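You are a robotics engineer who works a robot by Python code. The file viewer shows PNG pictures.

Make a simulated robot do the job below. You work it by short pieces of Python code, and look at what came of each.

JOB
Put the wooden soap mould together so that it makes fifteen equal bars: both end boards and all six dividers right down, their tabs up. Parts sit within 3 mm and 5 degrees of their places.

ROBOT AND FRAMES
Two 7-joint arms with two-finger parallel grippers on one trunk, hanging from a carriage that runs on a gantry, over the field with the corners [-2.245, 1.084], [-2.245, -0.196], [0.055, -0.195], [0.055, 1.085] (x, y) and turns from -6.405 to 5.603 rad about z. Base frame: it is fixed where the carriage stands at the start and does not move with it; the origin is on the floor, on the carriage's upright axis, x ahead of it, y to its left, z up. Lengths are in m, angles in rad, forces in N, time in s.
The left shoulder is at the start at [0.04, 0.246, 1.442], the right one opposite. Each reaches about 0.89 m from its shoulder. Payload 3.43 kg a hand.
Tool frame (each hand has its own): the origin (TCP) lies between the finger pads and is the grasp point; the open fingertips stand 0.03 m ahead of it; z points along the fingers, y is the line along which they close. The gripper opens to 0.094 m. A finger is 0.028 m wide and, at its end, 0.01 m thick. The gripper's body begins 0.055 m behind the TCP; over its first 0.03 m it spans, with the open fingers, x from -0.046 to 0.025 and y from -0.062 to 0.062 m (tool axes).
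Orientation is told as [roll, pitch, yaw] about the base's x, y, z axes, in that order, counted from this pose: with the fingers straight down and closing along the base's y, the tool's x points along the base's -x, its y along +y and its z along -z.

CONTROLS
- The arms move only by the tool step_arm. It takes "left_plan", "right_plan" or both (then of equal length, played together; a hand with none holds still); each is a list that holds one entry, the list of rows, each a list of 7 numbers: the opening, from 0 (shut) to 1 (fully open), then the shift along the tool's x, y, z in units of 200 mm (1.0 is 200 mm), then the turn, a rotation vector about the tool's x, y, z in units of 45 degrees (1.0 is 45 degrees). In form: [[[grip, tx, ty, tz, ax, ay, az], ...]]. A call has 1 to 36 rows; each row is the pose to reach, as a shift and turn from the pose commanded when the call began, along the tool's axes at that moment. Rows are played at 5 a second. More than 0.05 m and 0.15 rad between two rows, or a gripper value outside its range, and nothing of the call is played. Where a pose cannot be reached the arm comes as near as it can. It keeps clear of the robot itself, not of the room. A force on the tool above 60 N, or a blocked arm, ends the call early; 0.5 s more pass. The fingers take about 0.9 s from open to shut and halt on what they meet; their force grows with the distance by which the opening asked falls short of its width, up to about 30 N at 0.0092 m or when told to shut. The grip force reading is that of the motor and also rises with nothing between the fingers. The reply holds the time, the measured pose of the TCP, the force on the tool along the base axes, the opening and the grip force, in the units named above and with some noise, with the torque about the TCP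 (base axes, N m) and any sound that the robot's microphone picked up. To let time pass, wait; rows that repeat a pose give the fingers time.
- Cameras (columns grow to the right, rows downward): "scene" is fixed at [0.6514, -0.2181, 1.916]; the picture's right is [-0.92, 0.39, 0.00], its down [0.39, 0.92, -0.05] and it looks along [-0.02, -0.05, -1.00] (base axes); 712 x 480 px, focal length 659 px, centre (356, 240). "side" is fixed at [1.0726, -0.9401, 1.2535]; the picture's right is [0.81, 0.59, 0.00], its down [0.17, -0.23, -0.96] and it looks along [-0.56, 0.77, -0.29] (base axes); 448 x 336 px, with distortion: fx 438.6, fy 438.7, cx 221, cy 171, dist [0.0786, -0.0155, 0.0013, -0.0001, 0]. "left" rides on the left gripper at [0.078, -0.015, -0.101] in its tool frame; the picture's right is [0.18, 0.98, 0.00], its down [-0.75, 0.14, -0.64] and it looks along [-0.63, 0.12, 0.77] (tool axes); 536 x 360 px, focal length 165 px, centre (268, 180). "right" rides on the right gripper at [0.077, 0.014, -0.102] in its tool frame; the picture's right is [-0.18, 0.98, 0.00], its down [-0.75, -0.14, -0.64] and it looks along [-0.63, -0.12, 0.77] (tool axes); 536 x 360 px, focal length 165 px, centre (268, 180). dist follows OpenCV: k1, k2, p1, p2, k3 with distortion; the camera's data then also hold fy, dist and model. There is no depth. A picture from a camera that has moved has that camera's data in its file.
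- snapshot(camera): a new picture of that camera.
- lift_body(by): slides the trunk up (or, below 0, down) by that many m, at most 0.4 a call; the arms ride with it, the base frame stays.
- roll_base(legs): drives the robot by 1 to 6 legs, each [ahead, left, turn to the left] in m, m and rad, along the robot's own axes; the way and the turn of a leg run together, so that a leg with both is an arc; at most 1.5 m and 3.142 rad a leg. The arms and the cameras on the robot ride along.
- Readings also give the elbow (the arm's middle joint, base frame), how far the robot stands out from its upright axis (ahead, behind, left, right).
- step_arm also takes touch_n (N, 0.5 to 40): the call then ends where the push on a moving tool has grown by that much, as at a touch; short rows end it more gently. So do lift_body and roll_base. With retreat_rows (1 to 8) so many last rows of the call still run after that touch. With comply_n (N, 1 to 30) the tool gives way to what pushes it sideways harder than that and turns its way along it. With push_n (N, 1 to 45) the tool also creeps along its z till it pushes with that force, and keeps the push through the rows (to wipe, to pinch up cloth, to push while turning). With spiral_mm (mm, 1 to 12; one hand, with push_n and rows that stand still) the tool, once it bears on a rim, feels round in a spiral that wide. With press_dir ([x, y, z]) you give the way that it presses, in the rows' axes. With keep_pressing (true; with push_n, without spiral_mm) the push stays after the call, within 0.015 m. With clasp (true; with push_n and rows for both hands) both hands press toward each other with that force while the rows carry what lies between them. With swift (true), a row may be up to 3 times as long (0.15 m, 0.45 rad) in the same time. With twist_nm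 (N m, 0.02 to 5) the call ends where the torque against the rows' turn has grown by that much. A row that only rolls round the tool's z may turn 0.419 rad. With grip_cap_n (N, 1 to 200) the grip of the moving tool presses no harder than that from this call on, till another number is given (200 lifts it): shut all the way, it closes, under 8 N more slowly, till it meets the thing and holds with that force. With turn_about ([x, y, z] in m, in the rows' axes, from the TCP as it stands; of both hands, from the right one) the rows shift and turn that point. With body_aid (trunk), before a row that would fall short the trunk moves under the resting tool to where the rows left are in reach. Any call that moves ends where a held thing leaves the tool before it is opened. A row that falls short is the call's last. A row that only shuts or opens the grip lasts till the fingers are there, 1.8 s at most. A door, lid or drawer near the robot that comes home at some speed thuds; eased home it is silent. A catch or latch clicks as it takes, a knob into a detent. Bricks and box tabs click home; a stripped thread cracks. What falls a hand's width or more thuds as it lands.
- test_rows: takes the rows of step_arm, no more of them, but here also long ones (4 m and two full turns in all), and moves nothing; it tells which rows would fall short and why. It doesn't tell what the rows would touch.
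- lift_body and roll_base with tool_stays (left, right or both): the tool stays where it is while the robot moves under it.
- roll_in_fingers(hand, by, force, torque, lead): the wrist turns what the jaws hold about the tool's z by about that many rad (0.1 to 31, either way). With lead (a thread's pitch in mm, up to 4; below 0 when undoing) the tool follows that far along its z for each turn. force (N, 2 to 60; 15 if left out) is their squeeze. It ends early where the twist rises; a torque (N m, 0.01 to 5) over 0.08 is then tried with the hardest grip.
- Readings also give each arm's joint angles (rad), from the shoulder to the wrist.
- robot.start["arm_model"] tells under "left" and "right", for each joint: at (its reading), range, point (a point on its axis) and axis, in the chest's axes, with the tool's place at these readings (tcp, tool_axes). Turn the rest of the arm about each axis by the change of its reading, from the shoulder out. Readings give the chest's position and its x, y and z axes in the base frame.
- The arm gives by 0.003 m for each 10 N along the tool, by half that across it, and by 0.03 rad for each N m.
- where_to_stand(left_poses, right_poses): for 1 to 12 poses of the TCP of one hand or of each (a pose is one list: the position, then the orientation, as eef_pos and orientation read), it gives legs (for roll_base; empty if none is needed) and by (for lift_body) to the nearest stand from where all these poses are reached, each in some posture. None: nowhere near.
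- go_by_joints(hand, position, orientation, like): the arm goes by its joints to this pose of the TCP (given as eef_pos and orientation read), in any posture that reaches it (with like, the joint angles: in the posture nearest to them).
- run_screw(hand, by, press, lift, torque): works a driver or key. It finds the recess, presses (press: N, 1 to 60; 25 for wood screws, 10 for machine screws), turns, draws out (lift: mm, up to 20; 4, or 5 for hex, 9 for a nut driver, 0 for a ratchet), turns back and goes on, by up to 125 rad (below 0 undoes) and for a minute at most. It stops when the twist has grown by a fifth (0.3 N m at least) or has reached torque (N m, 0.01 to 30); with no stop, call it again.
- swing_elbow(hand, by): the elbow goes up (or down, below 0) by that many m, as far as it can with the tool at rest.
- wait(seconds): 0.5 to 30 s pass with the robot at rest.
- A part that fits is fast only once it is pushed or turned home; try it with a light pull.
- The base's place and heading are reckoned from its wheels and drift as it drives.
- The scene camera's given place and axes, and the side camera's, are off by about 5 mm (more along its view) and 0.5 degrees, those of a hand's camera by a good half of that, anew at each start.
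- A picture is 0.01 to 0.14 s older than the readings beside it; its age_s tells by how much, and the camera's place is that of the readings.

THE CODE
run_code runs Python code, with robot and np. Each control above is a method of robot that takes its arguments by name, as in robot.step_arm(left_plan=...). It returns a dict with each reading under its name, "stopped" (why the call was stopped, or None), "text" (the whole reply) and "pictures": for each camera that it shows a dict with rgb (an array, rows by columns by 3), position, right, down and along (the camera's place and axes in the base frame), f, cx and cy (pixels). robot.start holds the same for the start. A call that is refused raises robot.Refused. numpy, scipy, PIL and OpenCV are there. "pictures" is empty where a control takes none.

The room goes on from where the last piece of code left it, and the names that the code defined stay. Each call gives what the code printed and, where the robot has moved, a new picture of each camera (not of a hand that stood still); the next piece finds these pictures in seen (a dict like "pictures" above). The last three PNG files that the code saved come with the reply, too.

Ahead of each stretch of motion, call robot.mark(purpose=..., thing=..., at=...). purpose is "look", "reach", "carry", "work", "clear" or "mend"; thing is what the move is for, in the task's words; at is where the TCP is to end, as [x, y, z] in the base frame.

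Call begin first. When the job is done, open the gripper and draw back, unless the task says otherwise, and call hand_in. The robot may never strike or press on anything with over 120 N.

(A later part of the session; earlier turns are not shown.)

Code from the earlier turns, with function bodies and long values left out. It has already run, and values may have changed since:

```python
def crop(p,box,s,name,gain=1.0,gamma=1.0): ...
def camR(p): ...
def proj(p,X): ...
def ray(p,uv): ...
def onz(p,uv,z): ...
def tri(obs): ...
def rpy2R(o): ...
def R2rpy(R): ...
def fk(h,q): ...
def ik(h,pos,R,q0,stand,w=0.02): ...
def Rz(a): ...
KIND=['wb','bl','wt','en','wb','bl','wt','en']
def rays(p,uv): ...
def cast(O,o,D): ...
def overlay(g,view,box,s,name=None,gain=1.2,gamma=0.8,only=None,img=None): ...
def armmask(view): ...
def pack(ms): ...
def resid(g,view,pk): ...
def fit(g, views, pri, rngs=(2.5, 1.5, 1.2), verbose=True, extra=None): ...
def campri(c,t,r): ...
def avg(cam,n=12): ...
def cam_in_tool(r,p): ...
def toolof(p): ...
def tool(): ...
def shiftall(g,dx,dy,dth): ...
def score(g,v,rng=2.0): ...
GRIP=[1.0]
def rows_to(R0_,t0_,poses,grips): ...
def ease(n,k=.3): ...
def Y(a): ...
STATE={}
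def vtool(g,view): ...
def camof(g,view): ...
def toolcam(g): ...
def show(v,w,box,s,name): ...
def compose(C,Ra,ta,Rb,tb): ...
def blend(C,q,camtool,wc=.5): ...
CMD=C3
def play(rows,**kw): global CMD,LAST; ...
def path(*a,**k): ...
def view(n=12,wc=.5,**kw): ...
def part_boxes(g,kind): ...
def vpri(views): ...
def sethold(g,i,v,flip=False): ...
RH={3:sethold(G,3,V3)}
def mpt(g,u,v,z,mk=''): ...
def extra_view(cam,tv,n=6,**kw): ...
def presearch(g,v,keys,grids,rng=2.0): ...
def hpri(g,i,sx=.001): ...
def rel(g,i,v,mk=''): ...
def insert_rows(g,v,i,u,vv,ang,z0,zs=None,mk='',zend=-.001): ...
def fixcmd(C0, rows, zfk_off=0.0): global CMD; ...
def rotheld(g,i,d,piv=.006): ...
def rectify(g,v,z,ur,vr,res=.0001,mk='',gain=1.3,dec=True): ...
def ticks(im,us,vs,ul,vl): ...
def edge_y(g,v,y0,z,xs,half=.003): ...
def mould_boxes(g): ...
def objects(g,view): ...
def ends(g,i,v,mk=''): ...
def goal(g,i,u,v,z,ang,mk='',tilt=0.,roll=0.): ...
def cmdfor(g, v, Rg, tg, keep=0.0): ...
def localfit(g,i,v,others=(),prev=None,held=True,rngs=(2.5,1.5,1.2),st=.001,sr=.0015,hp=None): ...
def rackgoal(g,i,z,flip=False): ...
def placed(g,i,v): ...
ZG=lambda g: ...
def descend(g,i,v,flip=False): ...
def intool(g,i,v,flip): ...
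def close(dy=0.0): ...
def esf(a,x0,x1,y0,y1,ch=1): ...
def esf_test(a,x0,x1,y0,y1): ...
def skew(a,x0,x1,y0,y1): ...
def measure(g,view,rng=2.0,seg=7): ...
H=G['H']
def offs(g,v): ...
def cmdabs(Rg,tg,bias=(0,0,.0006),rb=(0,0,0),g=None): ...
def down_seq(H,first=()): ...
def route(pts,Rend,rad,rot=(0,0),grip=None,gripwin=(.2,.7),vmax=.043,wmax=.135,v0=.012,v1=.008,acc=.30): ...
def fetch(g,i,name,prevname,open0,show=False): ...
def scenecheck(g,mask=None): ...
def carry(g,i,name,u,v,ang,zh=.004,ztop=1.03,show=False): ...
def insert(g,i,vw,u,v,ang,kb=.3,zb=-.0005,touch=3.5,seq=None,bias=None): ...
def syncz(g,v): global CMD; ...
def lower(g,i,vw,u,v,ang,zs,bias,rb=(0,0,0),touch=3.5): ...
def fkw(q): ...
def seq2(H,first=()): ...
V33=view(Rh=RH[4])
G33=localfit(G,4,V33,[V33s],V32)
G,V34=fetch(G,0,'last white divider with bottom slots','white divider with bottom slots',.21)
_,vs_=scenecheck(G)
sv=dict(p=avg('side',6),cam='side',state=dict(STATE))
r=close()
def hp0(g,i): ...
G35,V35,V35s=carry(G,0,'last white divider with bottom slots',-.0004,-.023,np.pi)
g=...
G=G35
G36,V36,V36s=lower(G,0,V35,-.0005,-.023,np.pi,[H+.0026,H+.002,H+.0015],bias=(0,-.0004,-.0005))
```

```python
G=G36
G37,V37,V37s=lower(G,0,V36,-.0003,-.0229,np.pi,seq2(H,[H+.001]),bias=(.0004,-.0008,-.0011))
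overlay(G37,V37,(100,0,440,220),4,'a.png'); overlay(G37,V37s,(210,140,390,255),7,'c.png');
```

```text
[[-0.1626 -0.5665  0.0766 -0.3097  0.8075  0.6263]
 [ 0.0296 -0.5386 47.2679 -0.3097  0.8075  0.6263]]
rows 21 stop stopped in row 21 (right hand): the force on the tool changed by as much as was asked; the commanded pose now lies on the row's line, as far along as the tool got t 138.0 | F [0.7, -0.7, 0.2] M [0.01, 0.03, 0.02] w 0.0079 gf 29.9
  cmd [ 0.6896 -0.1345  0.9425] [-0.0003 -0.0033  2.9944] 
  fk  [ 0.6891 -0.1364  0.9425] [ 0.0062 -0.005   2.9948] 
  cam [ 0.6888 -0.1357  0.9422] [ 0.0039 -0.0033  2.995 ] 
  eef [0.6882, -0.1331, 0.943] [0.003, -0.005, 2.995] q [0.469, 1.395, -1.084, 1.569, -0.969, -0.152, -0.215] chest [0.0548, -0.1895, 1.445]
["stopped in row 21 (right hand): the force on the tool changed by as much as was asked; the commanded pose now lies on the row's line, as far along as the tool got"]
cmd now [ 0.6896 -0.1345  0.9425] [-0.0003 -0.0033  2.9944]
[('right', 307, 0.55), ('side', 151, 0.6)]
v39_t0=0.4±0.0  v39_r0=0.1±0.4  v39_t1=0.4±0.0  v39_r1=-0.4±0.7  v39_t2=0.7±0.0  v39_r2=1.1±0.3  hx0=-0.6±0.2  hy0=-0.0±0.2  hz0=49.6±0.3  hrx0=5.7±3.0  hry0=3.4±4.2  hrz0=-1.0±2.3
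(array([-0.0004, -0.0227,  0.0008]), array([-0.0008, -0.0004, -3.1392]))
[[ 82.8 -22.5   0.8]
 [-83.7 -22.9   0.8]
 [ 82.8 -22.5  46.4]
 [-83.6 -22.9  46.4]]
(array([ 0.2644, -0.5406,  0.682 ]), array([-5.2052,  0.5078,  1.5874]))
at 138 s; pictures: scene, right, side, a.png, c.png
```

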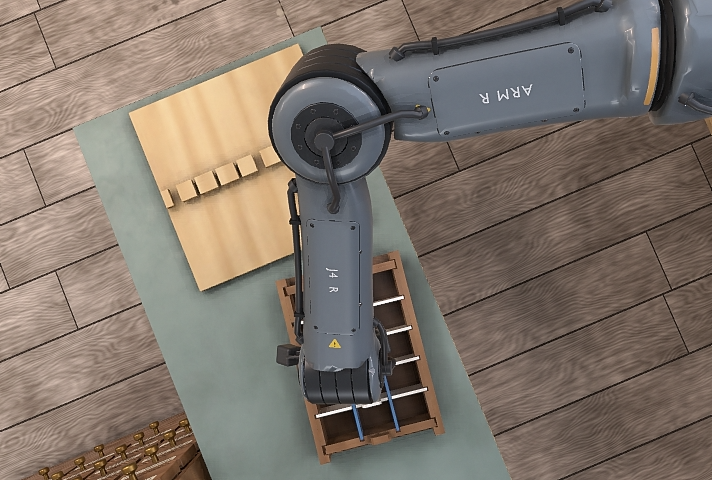

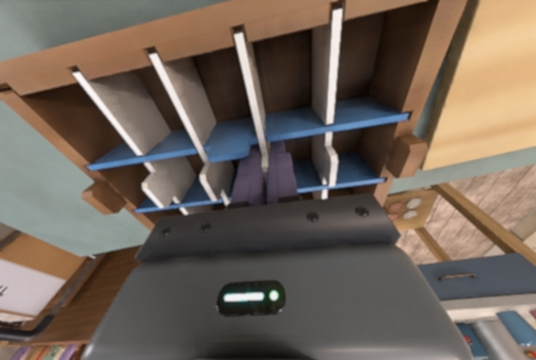

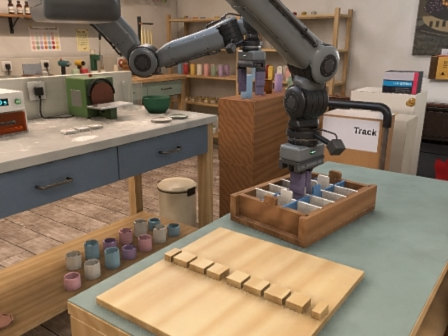

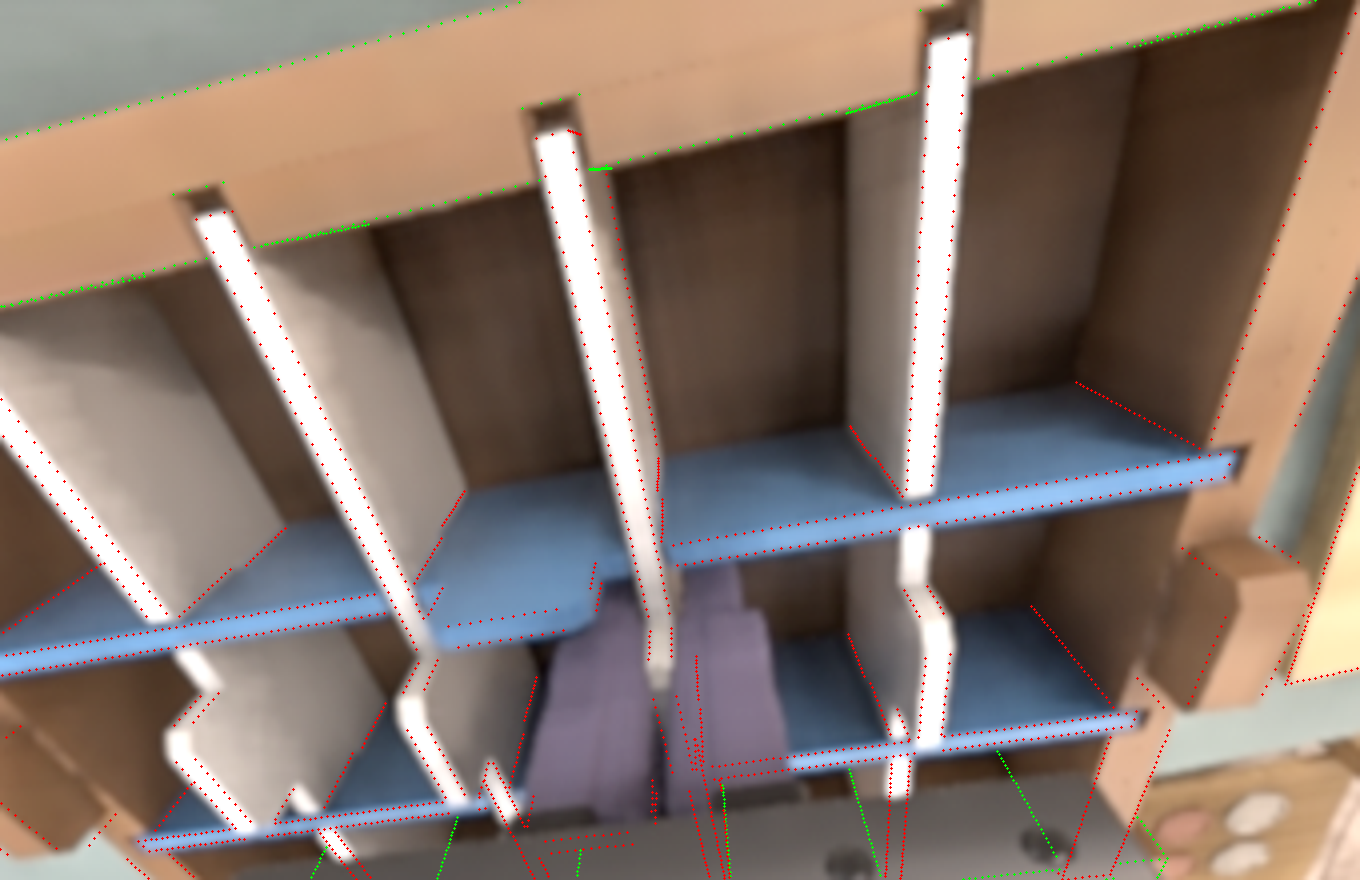

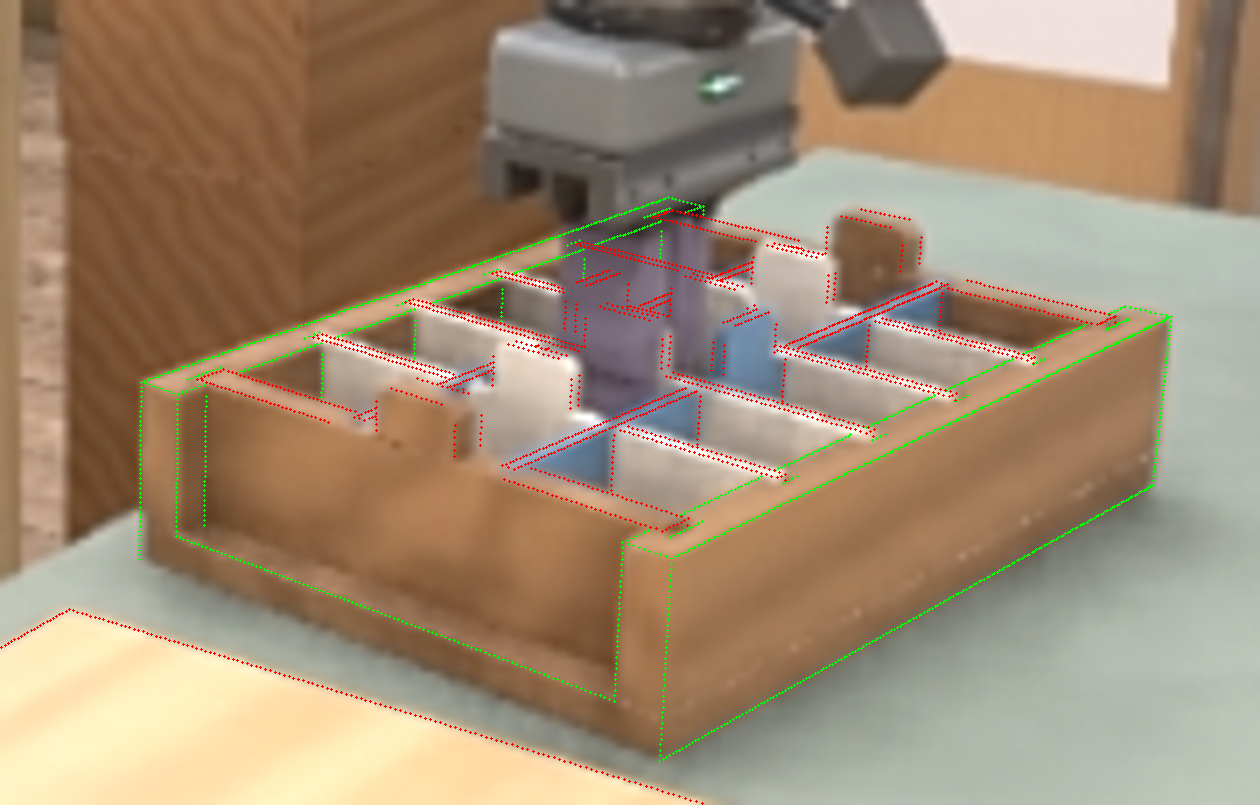

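```python
G=G37; placed(G,0,V37); syncz(G,V37); t=CMD[1]; tg=np.array([0.67,-0.33,1.09]); GRIP[0]=.21
rows,P_=route([[t[0],t[1],1.06],tg],CMD[0],rad=[(.055,.08)],grip=1.0,gripwin=(.3,.9),v1=.015)
tr=robot.test_rows(right_plan=[rows])['text']; print(tr); assert 'every row is in reach' in tr
robot.mark(purpose='clear',thing='soap mould',at=[float(x) for x in tg])
r=play([[.21,0,0,0,0,0,0]]); assert r['right_finger_force']<3
r=play(rows)
VF=view(); VFs=dict(p=avg('side',8),cam='side',state=dict(STATE)); VFc=dict(p=avg('scene',8),cam='scene',state=dict(STATE),skip=('r',))
G=localfit(G,None,VF,held=False,st=.002,rngs=(3.5,2,1.2))
pri={k:(None,s[1]) for k,s in campri('v'+VF['id'],.001,.0015).items()}; pri.update(mx=(None,.003),my=(None,.003),ma=(None,.02))
for i in range(8): pri.update({f'pu{i}':(None,.003),f'pv{i}':(None,.003),f'pz{i}':(0,.004),f'pa{i}':(None,.02)})
GF,sd=fit(G,[VF,VFs,VFc],pri,rngs=(2,1.2),verbose=('m',))
nom={3:(0,119,180),7:(0,-119,0),2:(0,69,180),6:(0,-69,180),4:(0,23,180),0:(0,-23,180),1:(-27,0,90),5:(27,0,90)}
for i,(u,v,a) in nom.items(): print(KIND[i],i,'off mm u,v,z: %.1f %.1f %.1f'%(GF[f'pu{i}']*1e3-u,GF[f'pv{i}']*1e3-v,GF[f'pz{i}']*1e3),'(sd z %.1f)'%(sd[f'pz{i}']*1e3),'deg %.2f'%((np.degrees(GF[f'pa{i}'])-a+180)%360-180))
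crop(VFc['p'],(265,240,455,475),5,'a.png',1.2,.8); crop(VFs['p'],(210,140,390,255),7,'b.png',1.2,.8); overlay(GF,VF,(0,20,260,230),5,'c.png');
```

```text
every row is in reach
rows 1 stop None t 138.7 | F [0.3, 0.2, -0.4] M [0.0, -0.02, 0.01] w 0.0194 gf 0.0
  cmd [ 0.6896 -0.1345  0.9434] [-0.0003 -0.0033  2.9944] 
  fk  [ 0.6879 -0.1358  0.9426] [ 0.0056 -0.0051  2.996 ] 
  cam [ 0.6887 -0.1347  0.9427] [ 0.0036 -0.006   2.9947] 
  eef [0.6887, -0.1333, 0.9427] [0.003, -0.005, 2.995] q [0.469, 1.395, -1.084, 1.573, -0.969, -0.154, -0.213] chest [0.0547, -0.1895, 1.445]
rows 15 stop None t 142.0 | F [0.0, 0.1, 0.9] M [0.0, -0.01, -0.02] w 0.0926 gf 0.1
  cmd [ 0.67 -0.33  1.09] [-0.0003 -0.0033  2.9944] 
  fk  [ 0.67   -0.3323  1.0896] [-0.003  -0.0034  2.9959] 
  cam [ 0.6682 -0.3323  1.088 ] [-0.0032 -0.0053  2.9971] 
  eef [0.6692, -0.3313, 1.0897] [-0.002, -0.001, 2.997] q [0.496, 2.129, -1.431, 2.03, -0.616, 0.124, -0.29] chest [0.0556, -0.1909, 1.4457]
[('right', 294, 0.37)]
v40_t0=0.1±0.2  v40_r0=-1.7±0.4  v40_t1=-0.3±0.1  v40_r1=0.4±1.0  v40_t2=0.2±0.1  v40_r2=1.3±0.3
[('right', 294, 0.29), ('side', 172, 0.53), ('scene', 229, 0.14)]
mx=692.8±0.1  my=-112.8±0.1  ma=-147.3±0.6
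en 3 off mm u,v,z: -0.7 0.3 -0.1 (sd z 0.3) deg 0.04
en 7 off mm u,v,z: -0.9 -0.1 0.3 (sd z 0.4) deg 0.16
wt 2 off mm u,v,z: 0.1 0.3 0.2 (sd z 0.3) deg -0.18
wt 6 off mm u,v,z: -0.1 0.3 0.6 (sd z 0.5) deg -0.13
wb 4 off mm u,v,z: -0.7 -0.2 0.2 (sd z 0.3) deg 0.03
wb 0 off mm u,v,z: -2.0 0.1 0.1 (sd z 0.3) deg 0.06
bl 1 off mm u,v,z: -0.8 0.4 0.2 (sd z 0.8) deg 0.10
bl 5 off mm u,v,z: -0.7 0.0 0.1 (sd z 1.0) deg -0.08
at 142 s; pictures: scene, right, side, a.png, b.png, c.png
```

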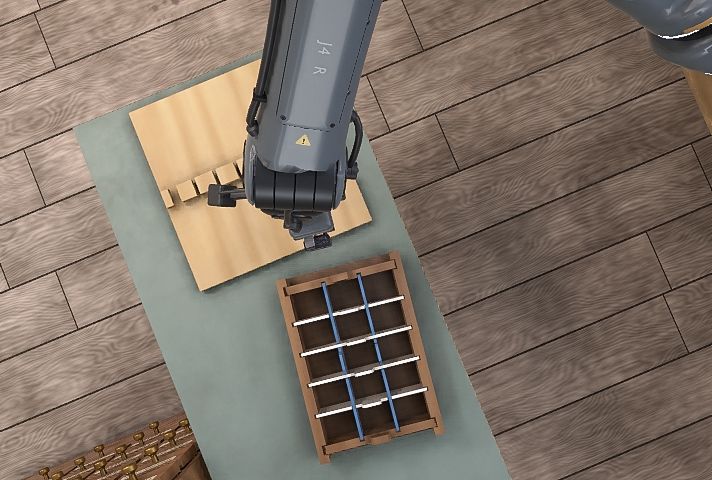

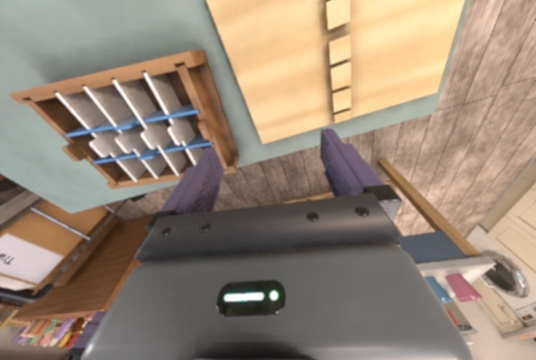

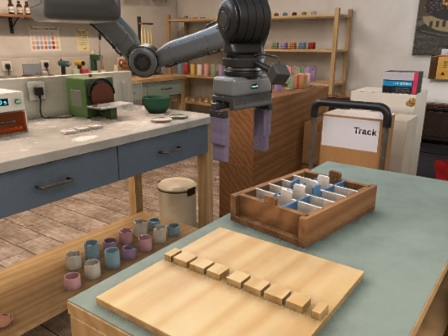

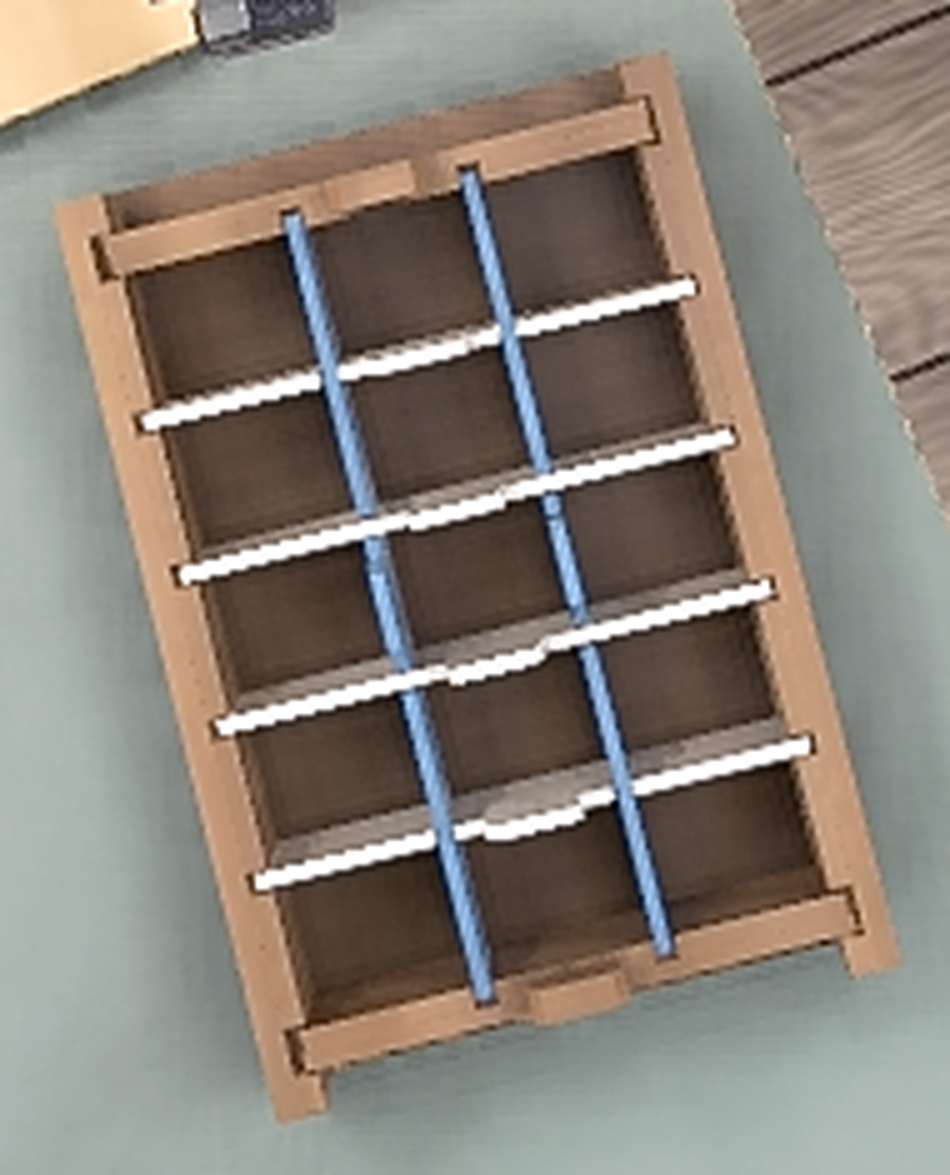

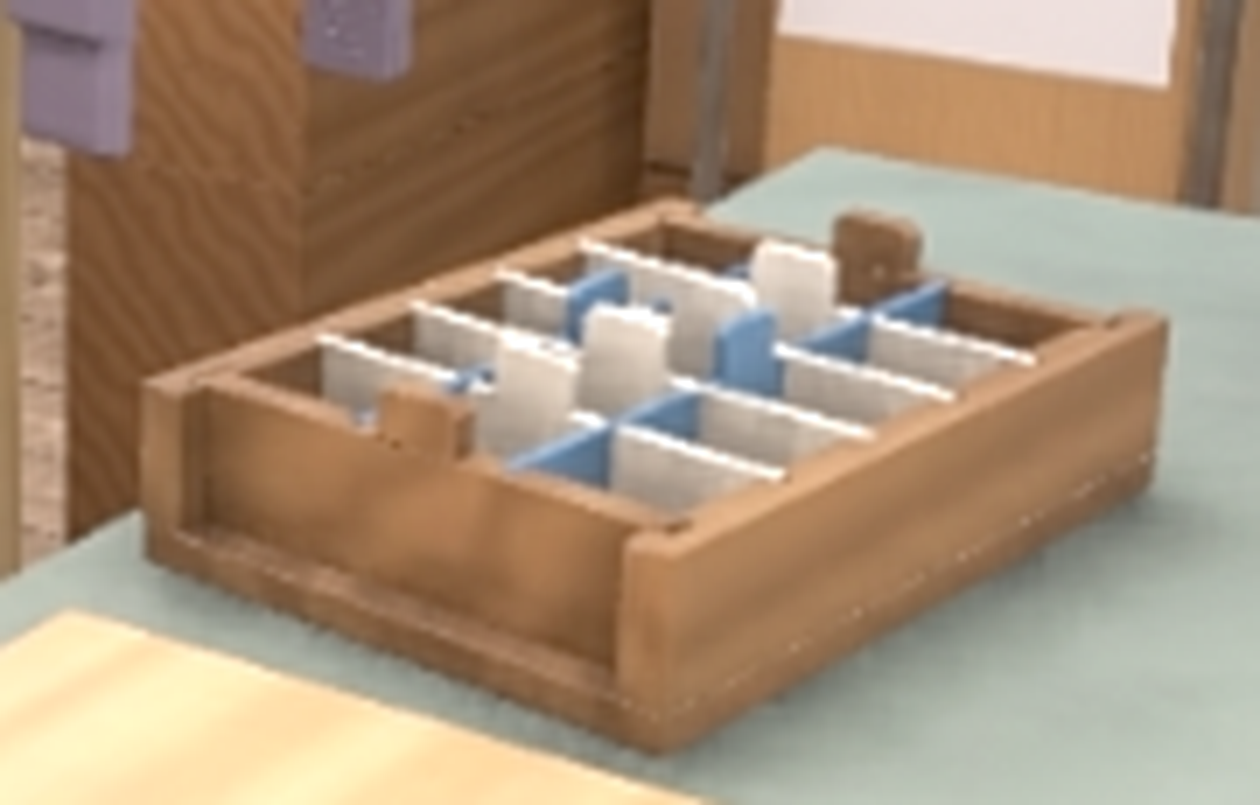

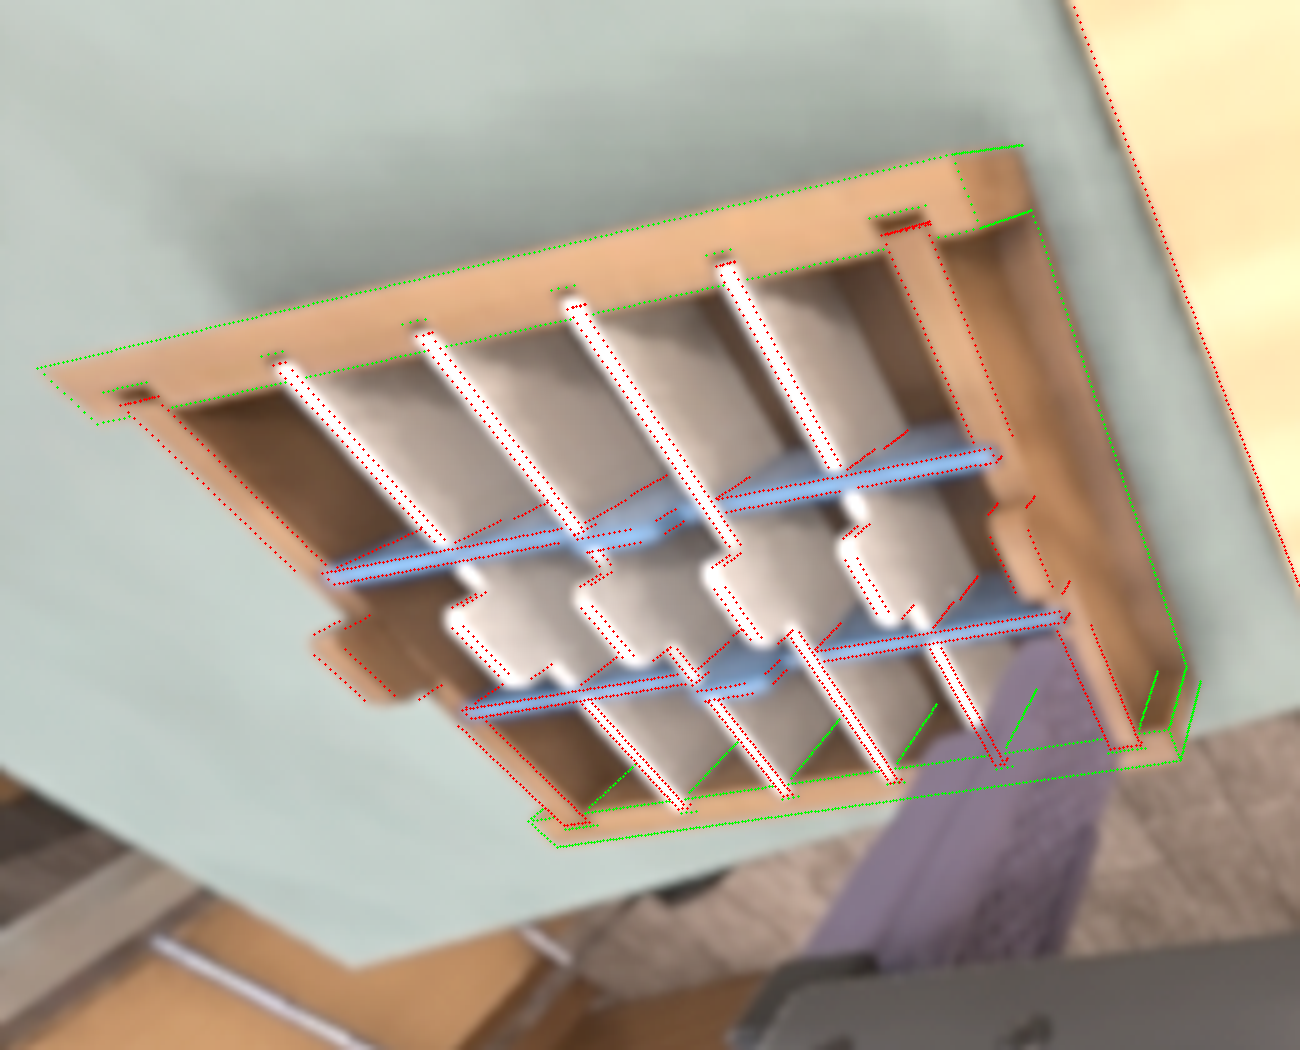

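Request:
hand_in()

```text
Handed in.
```

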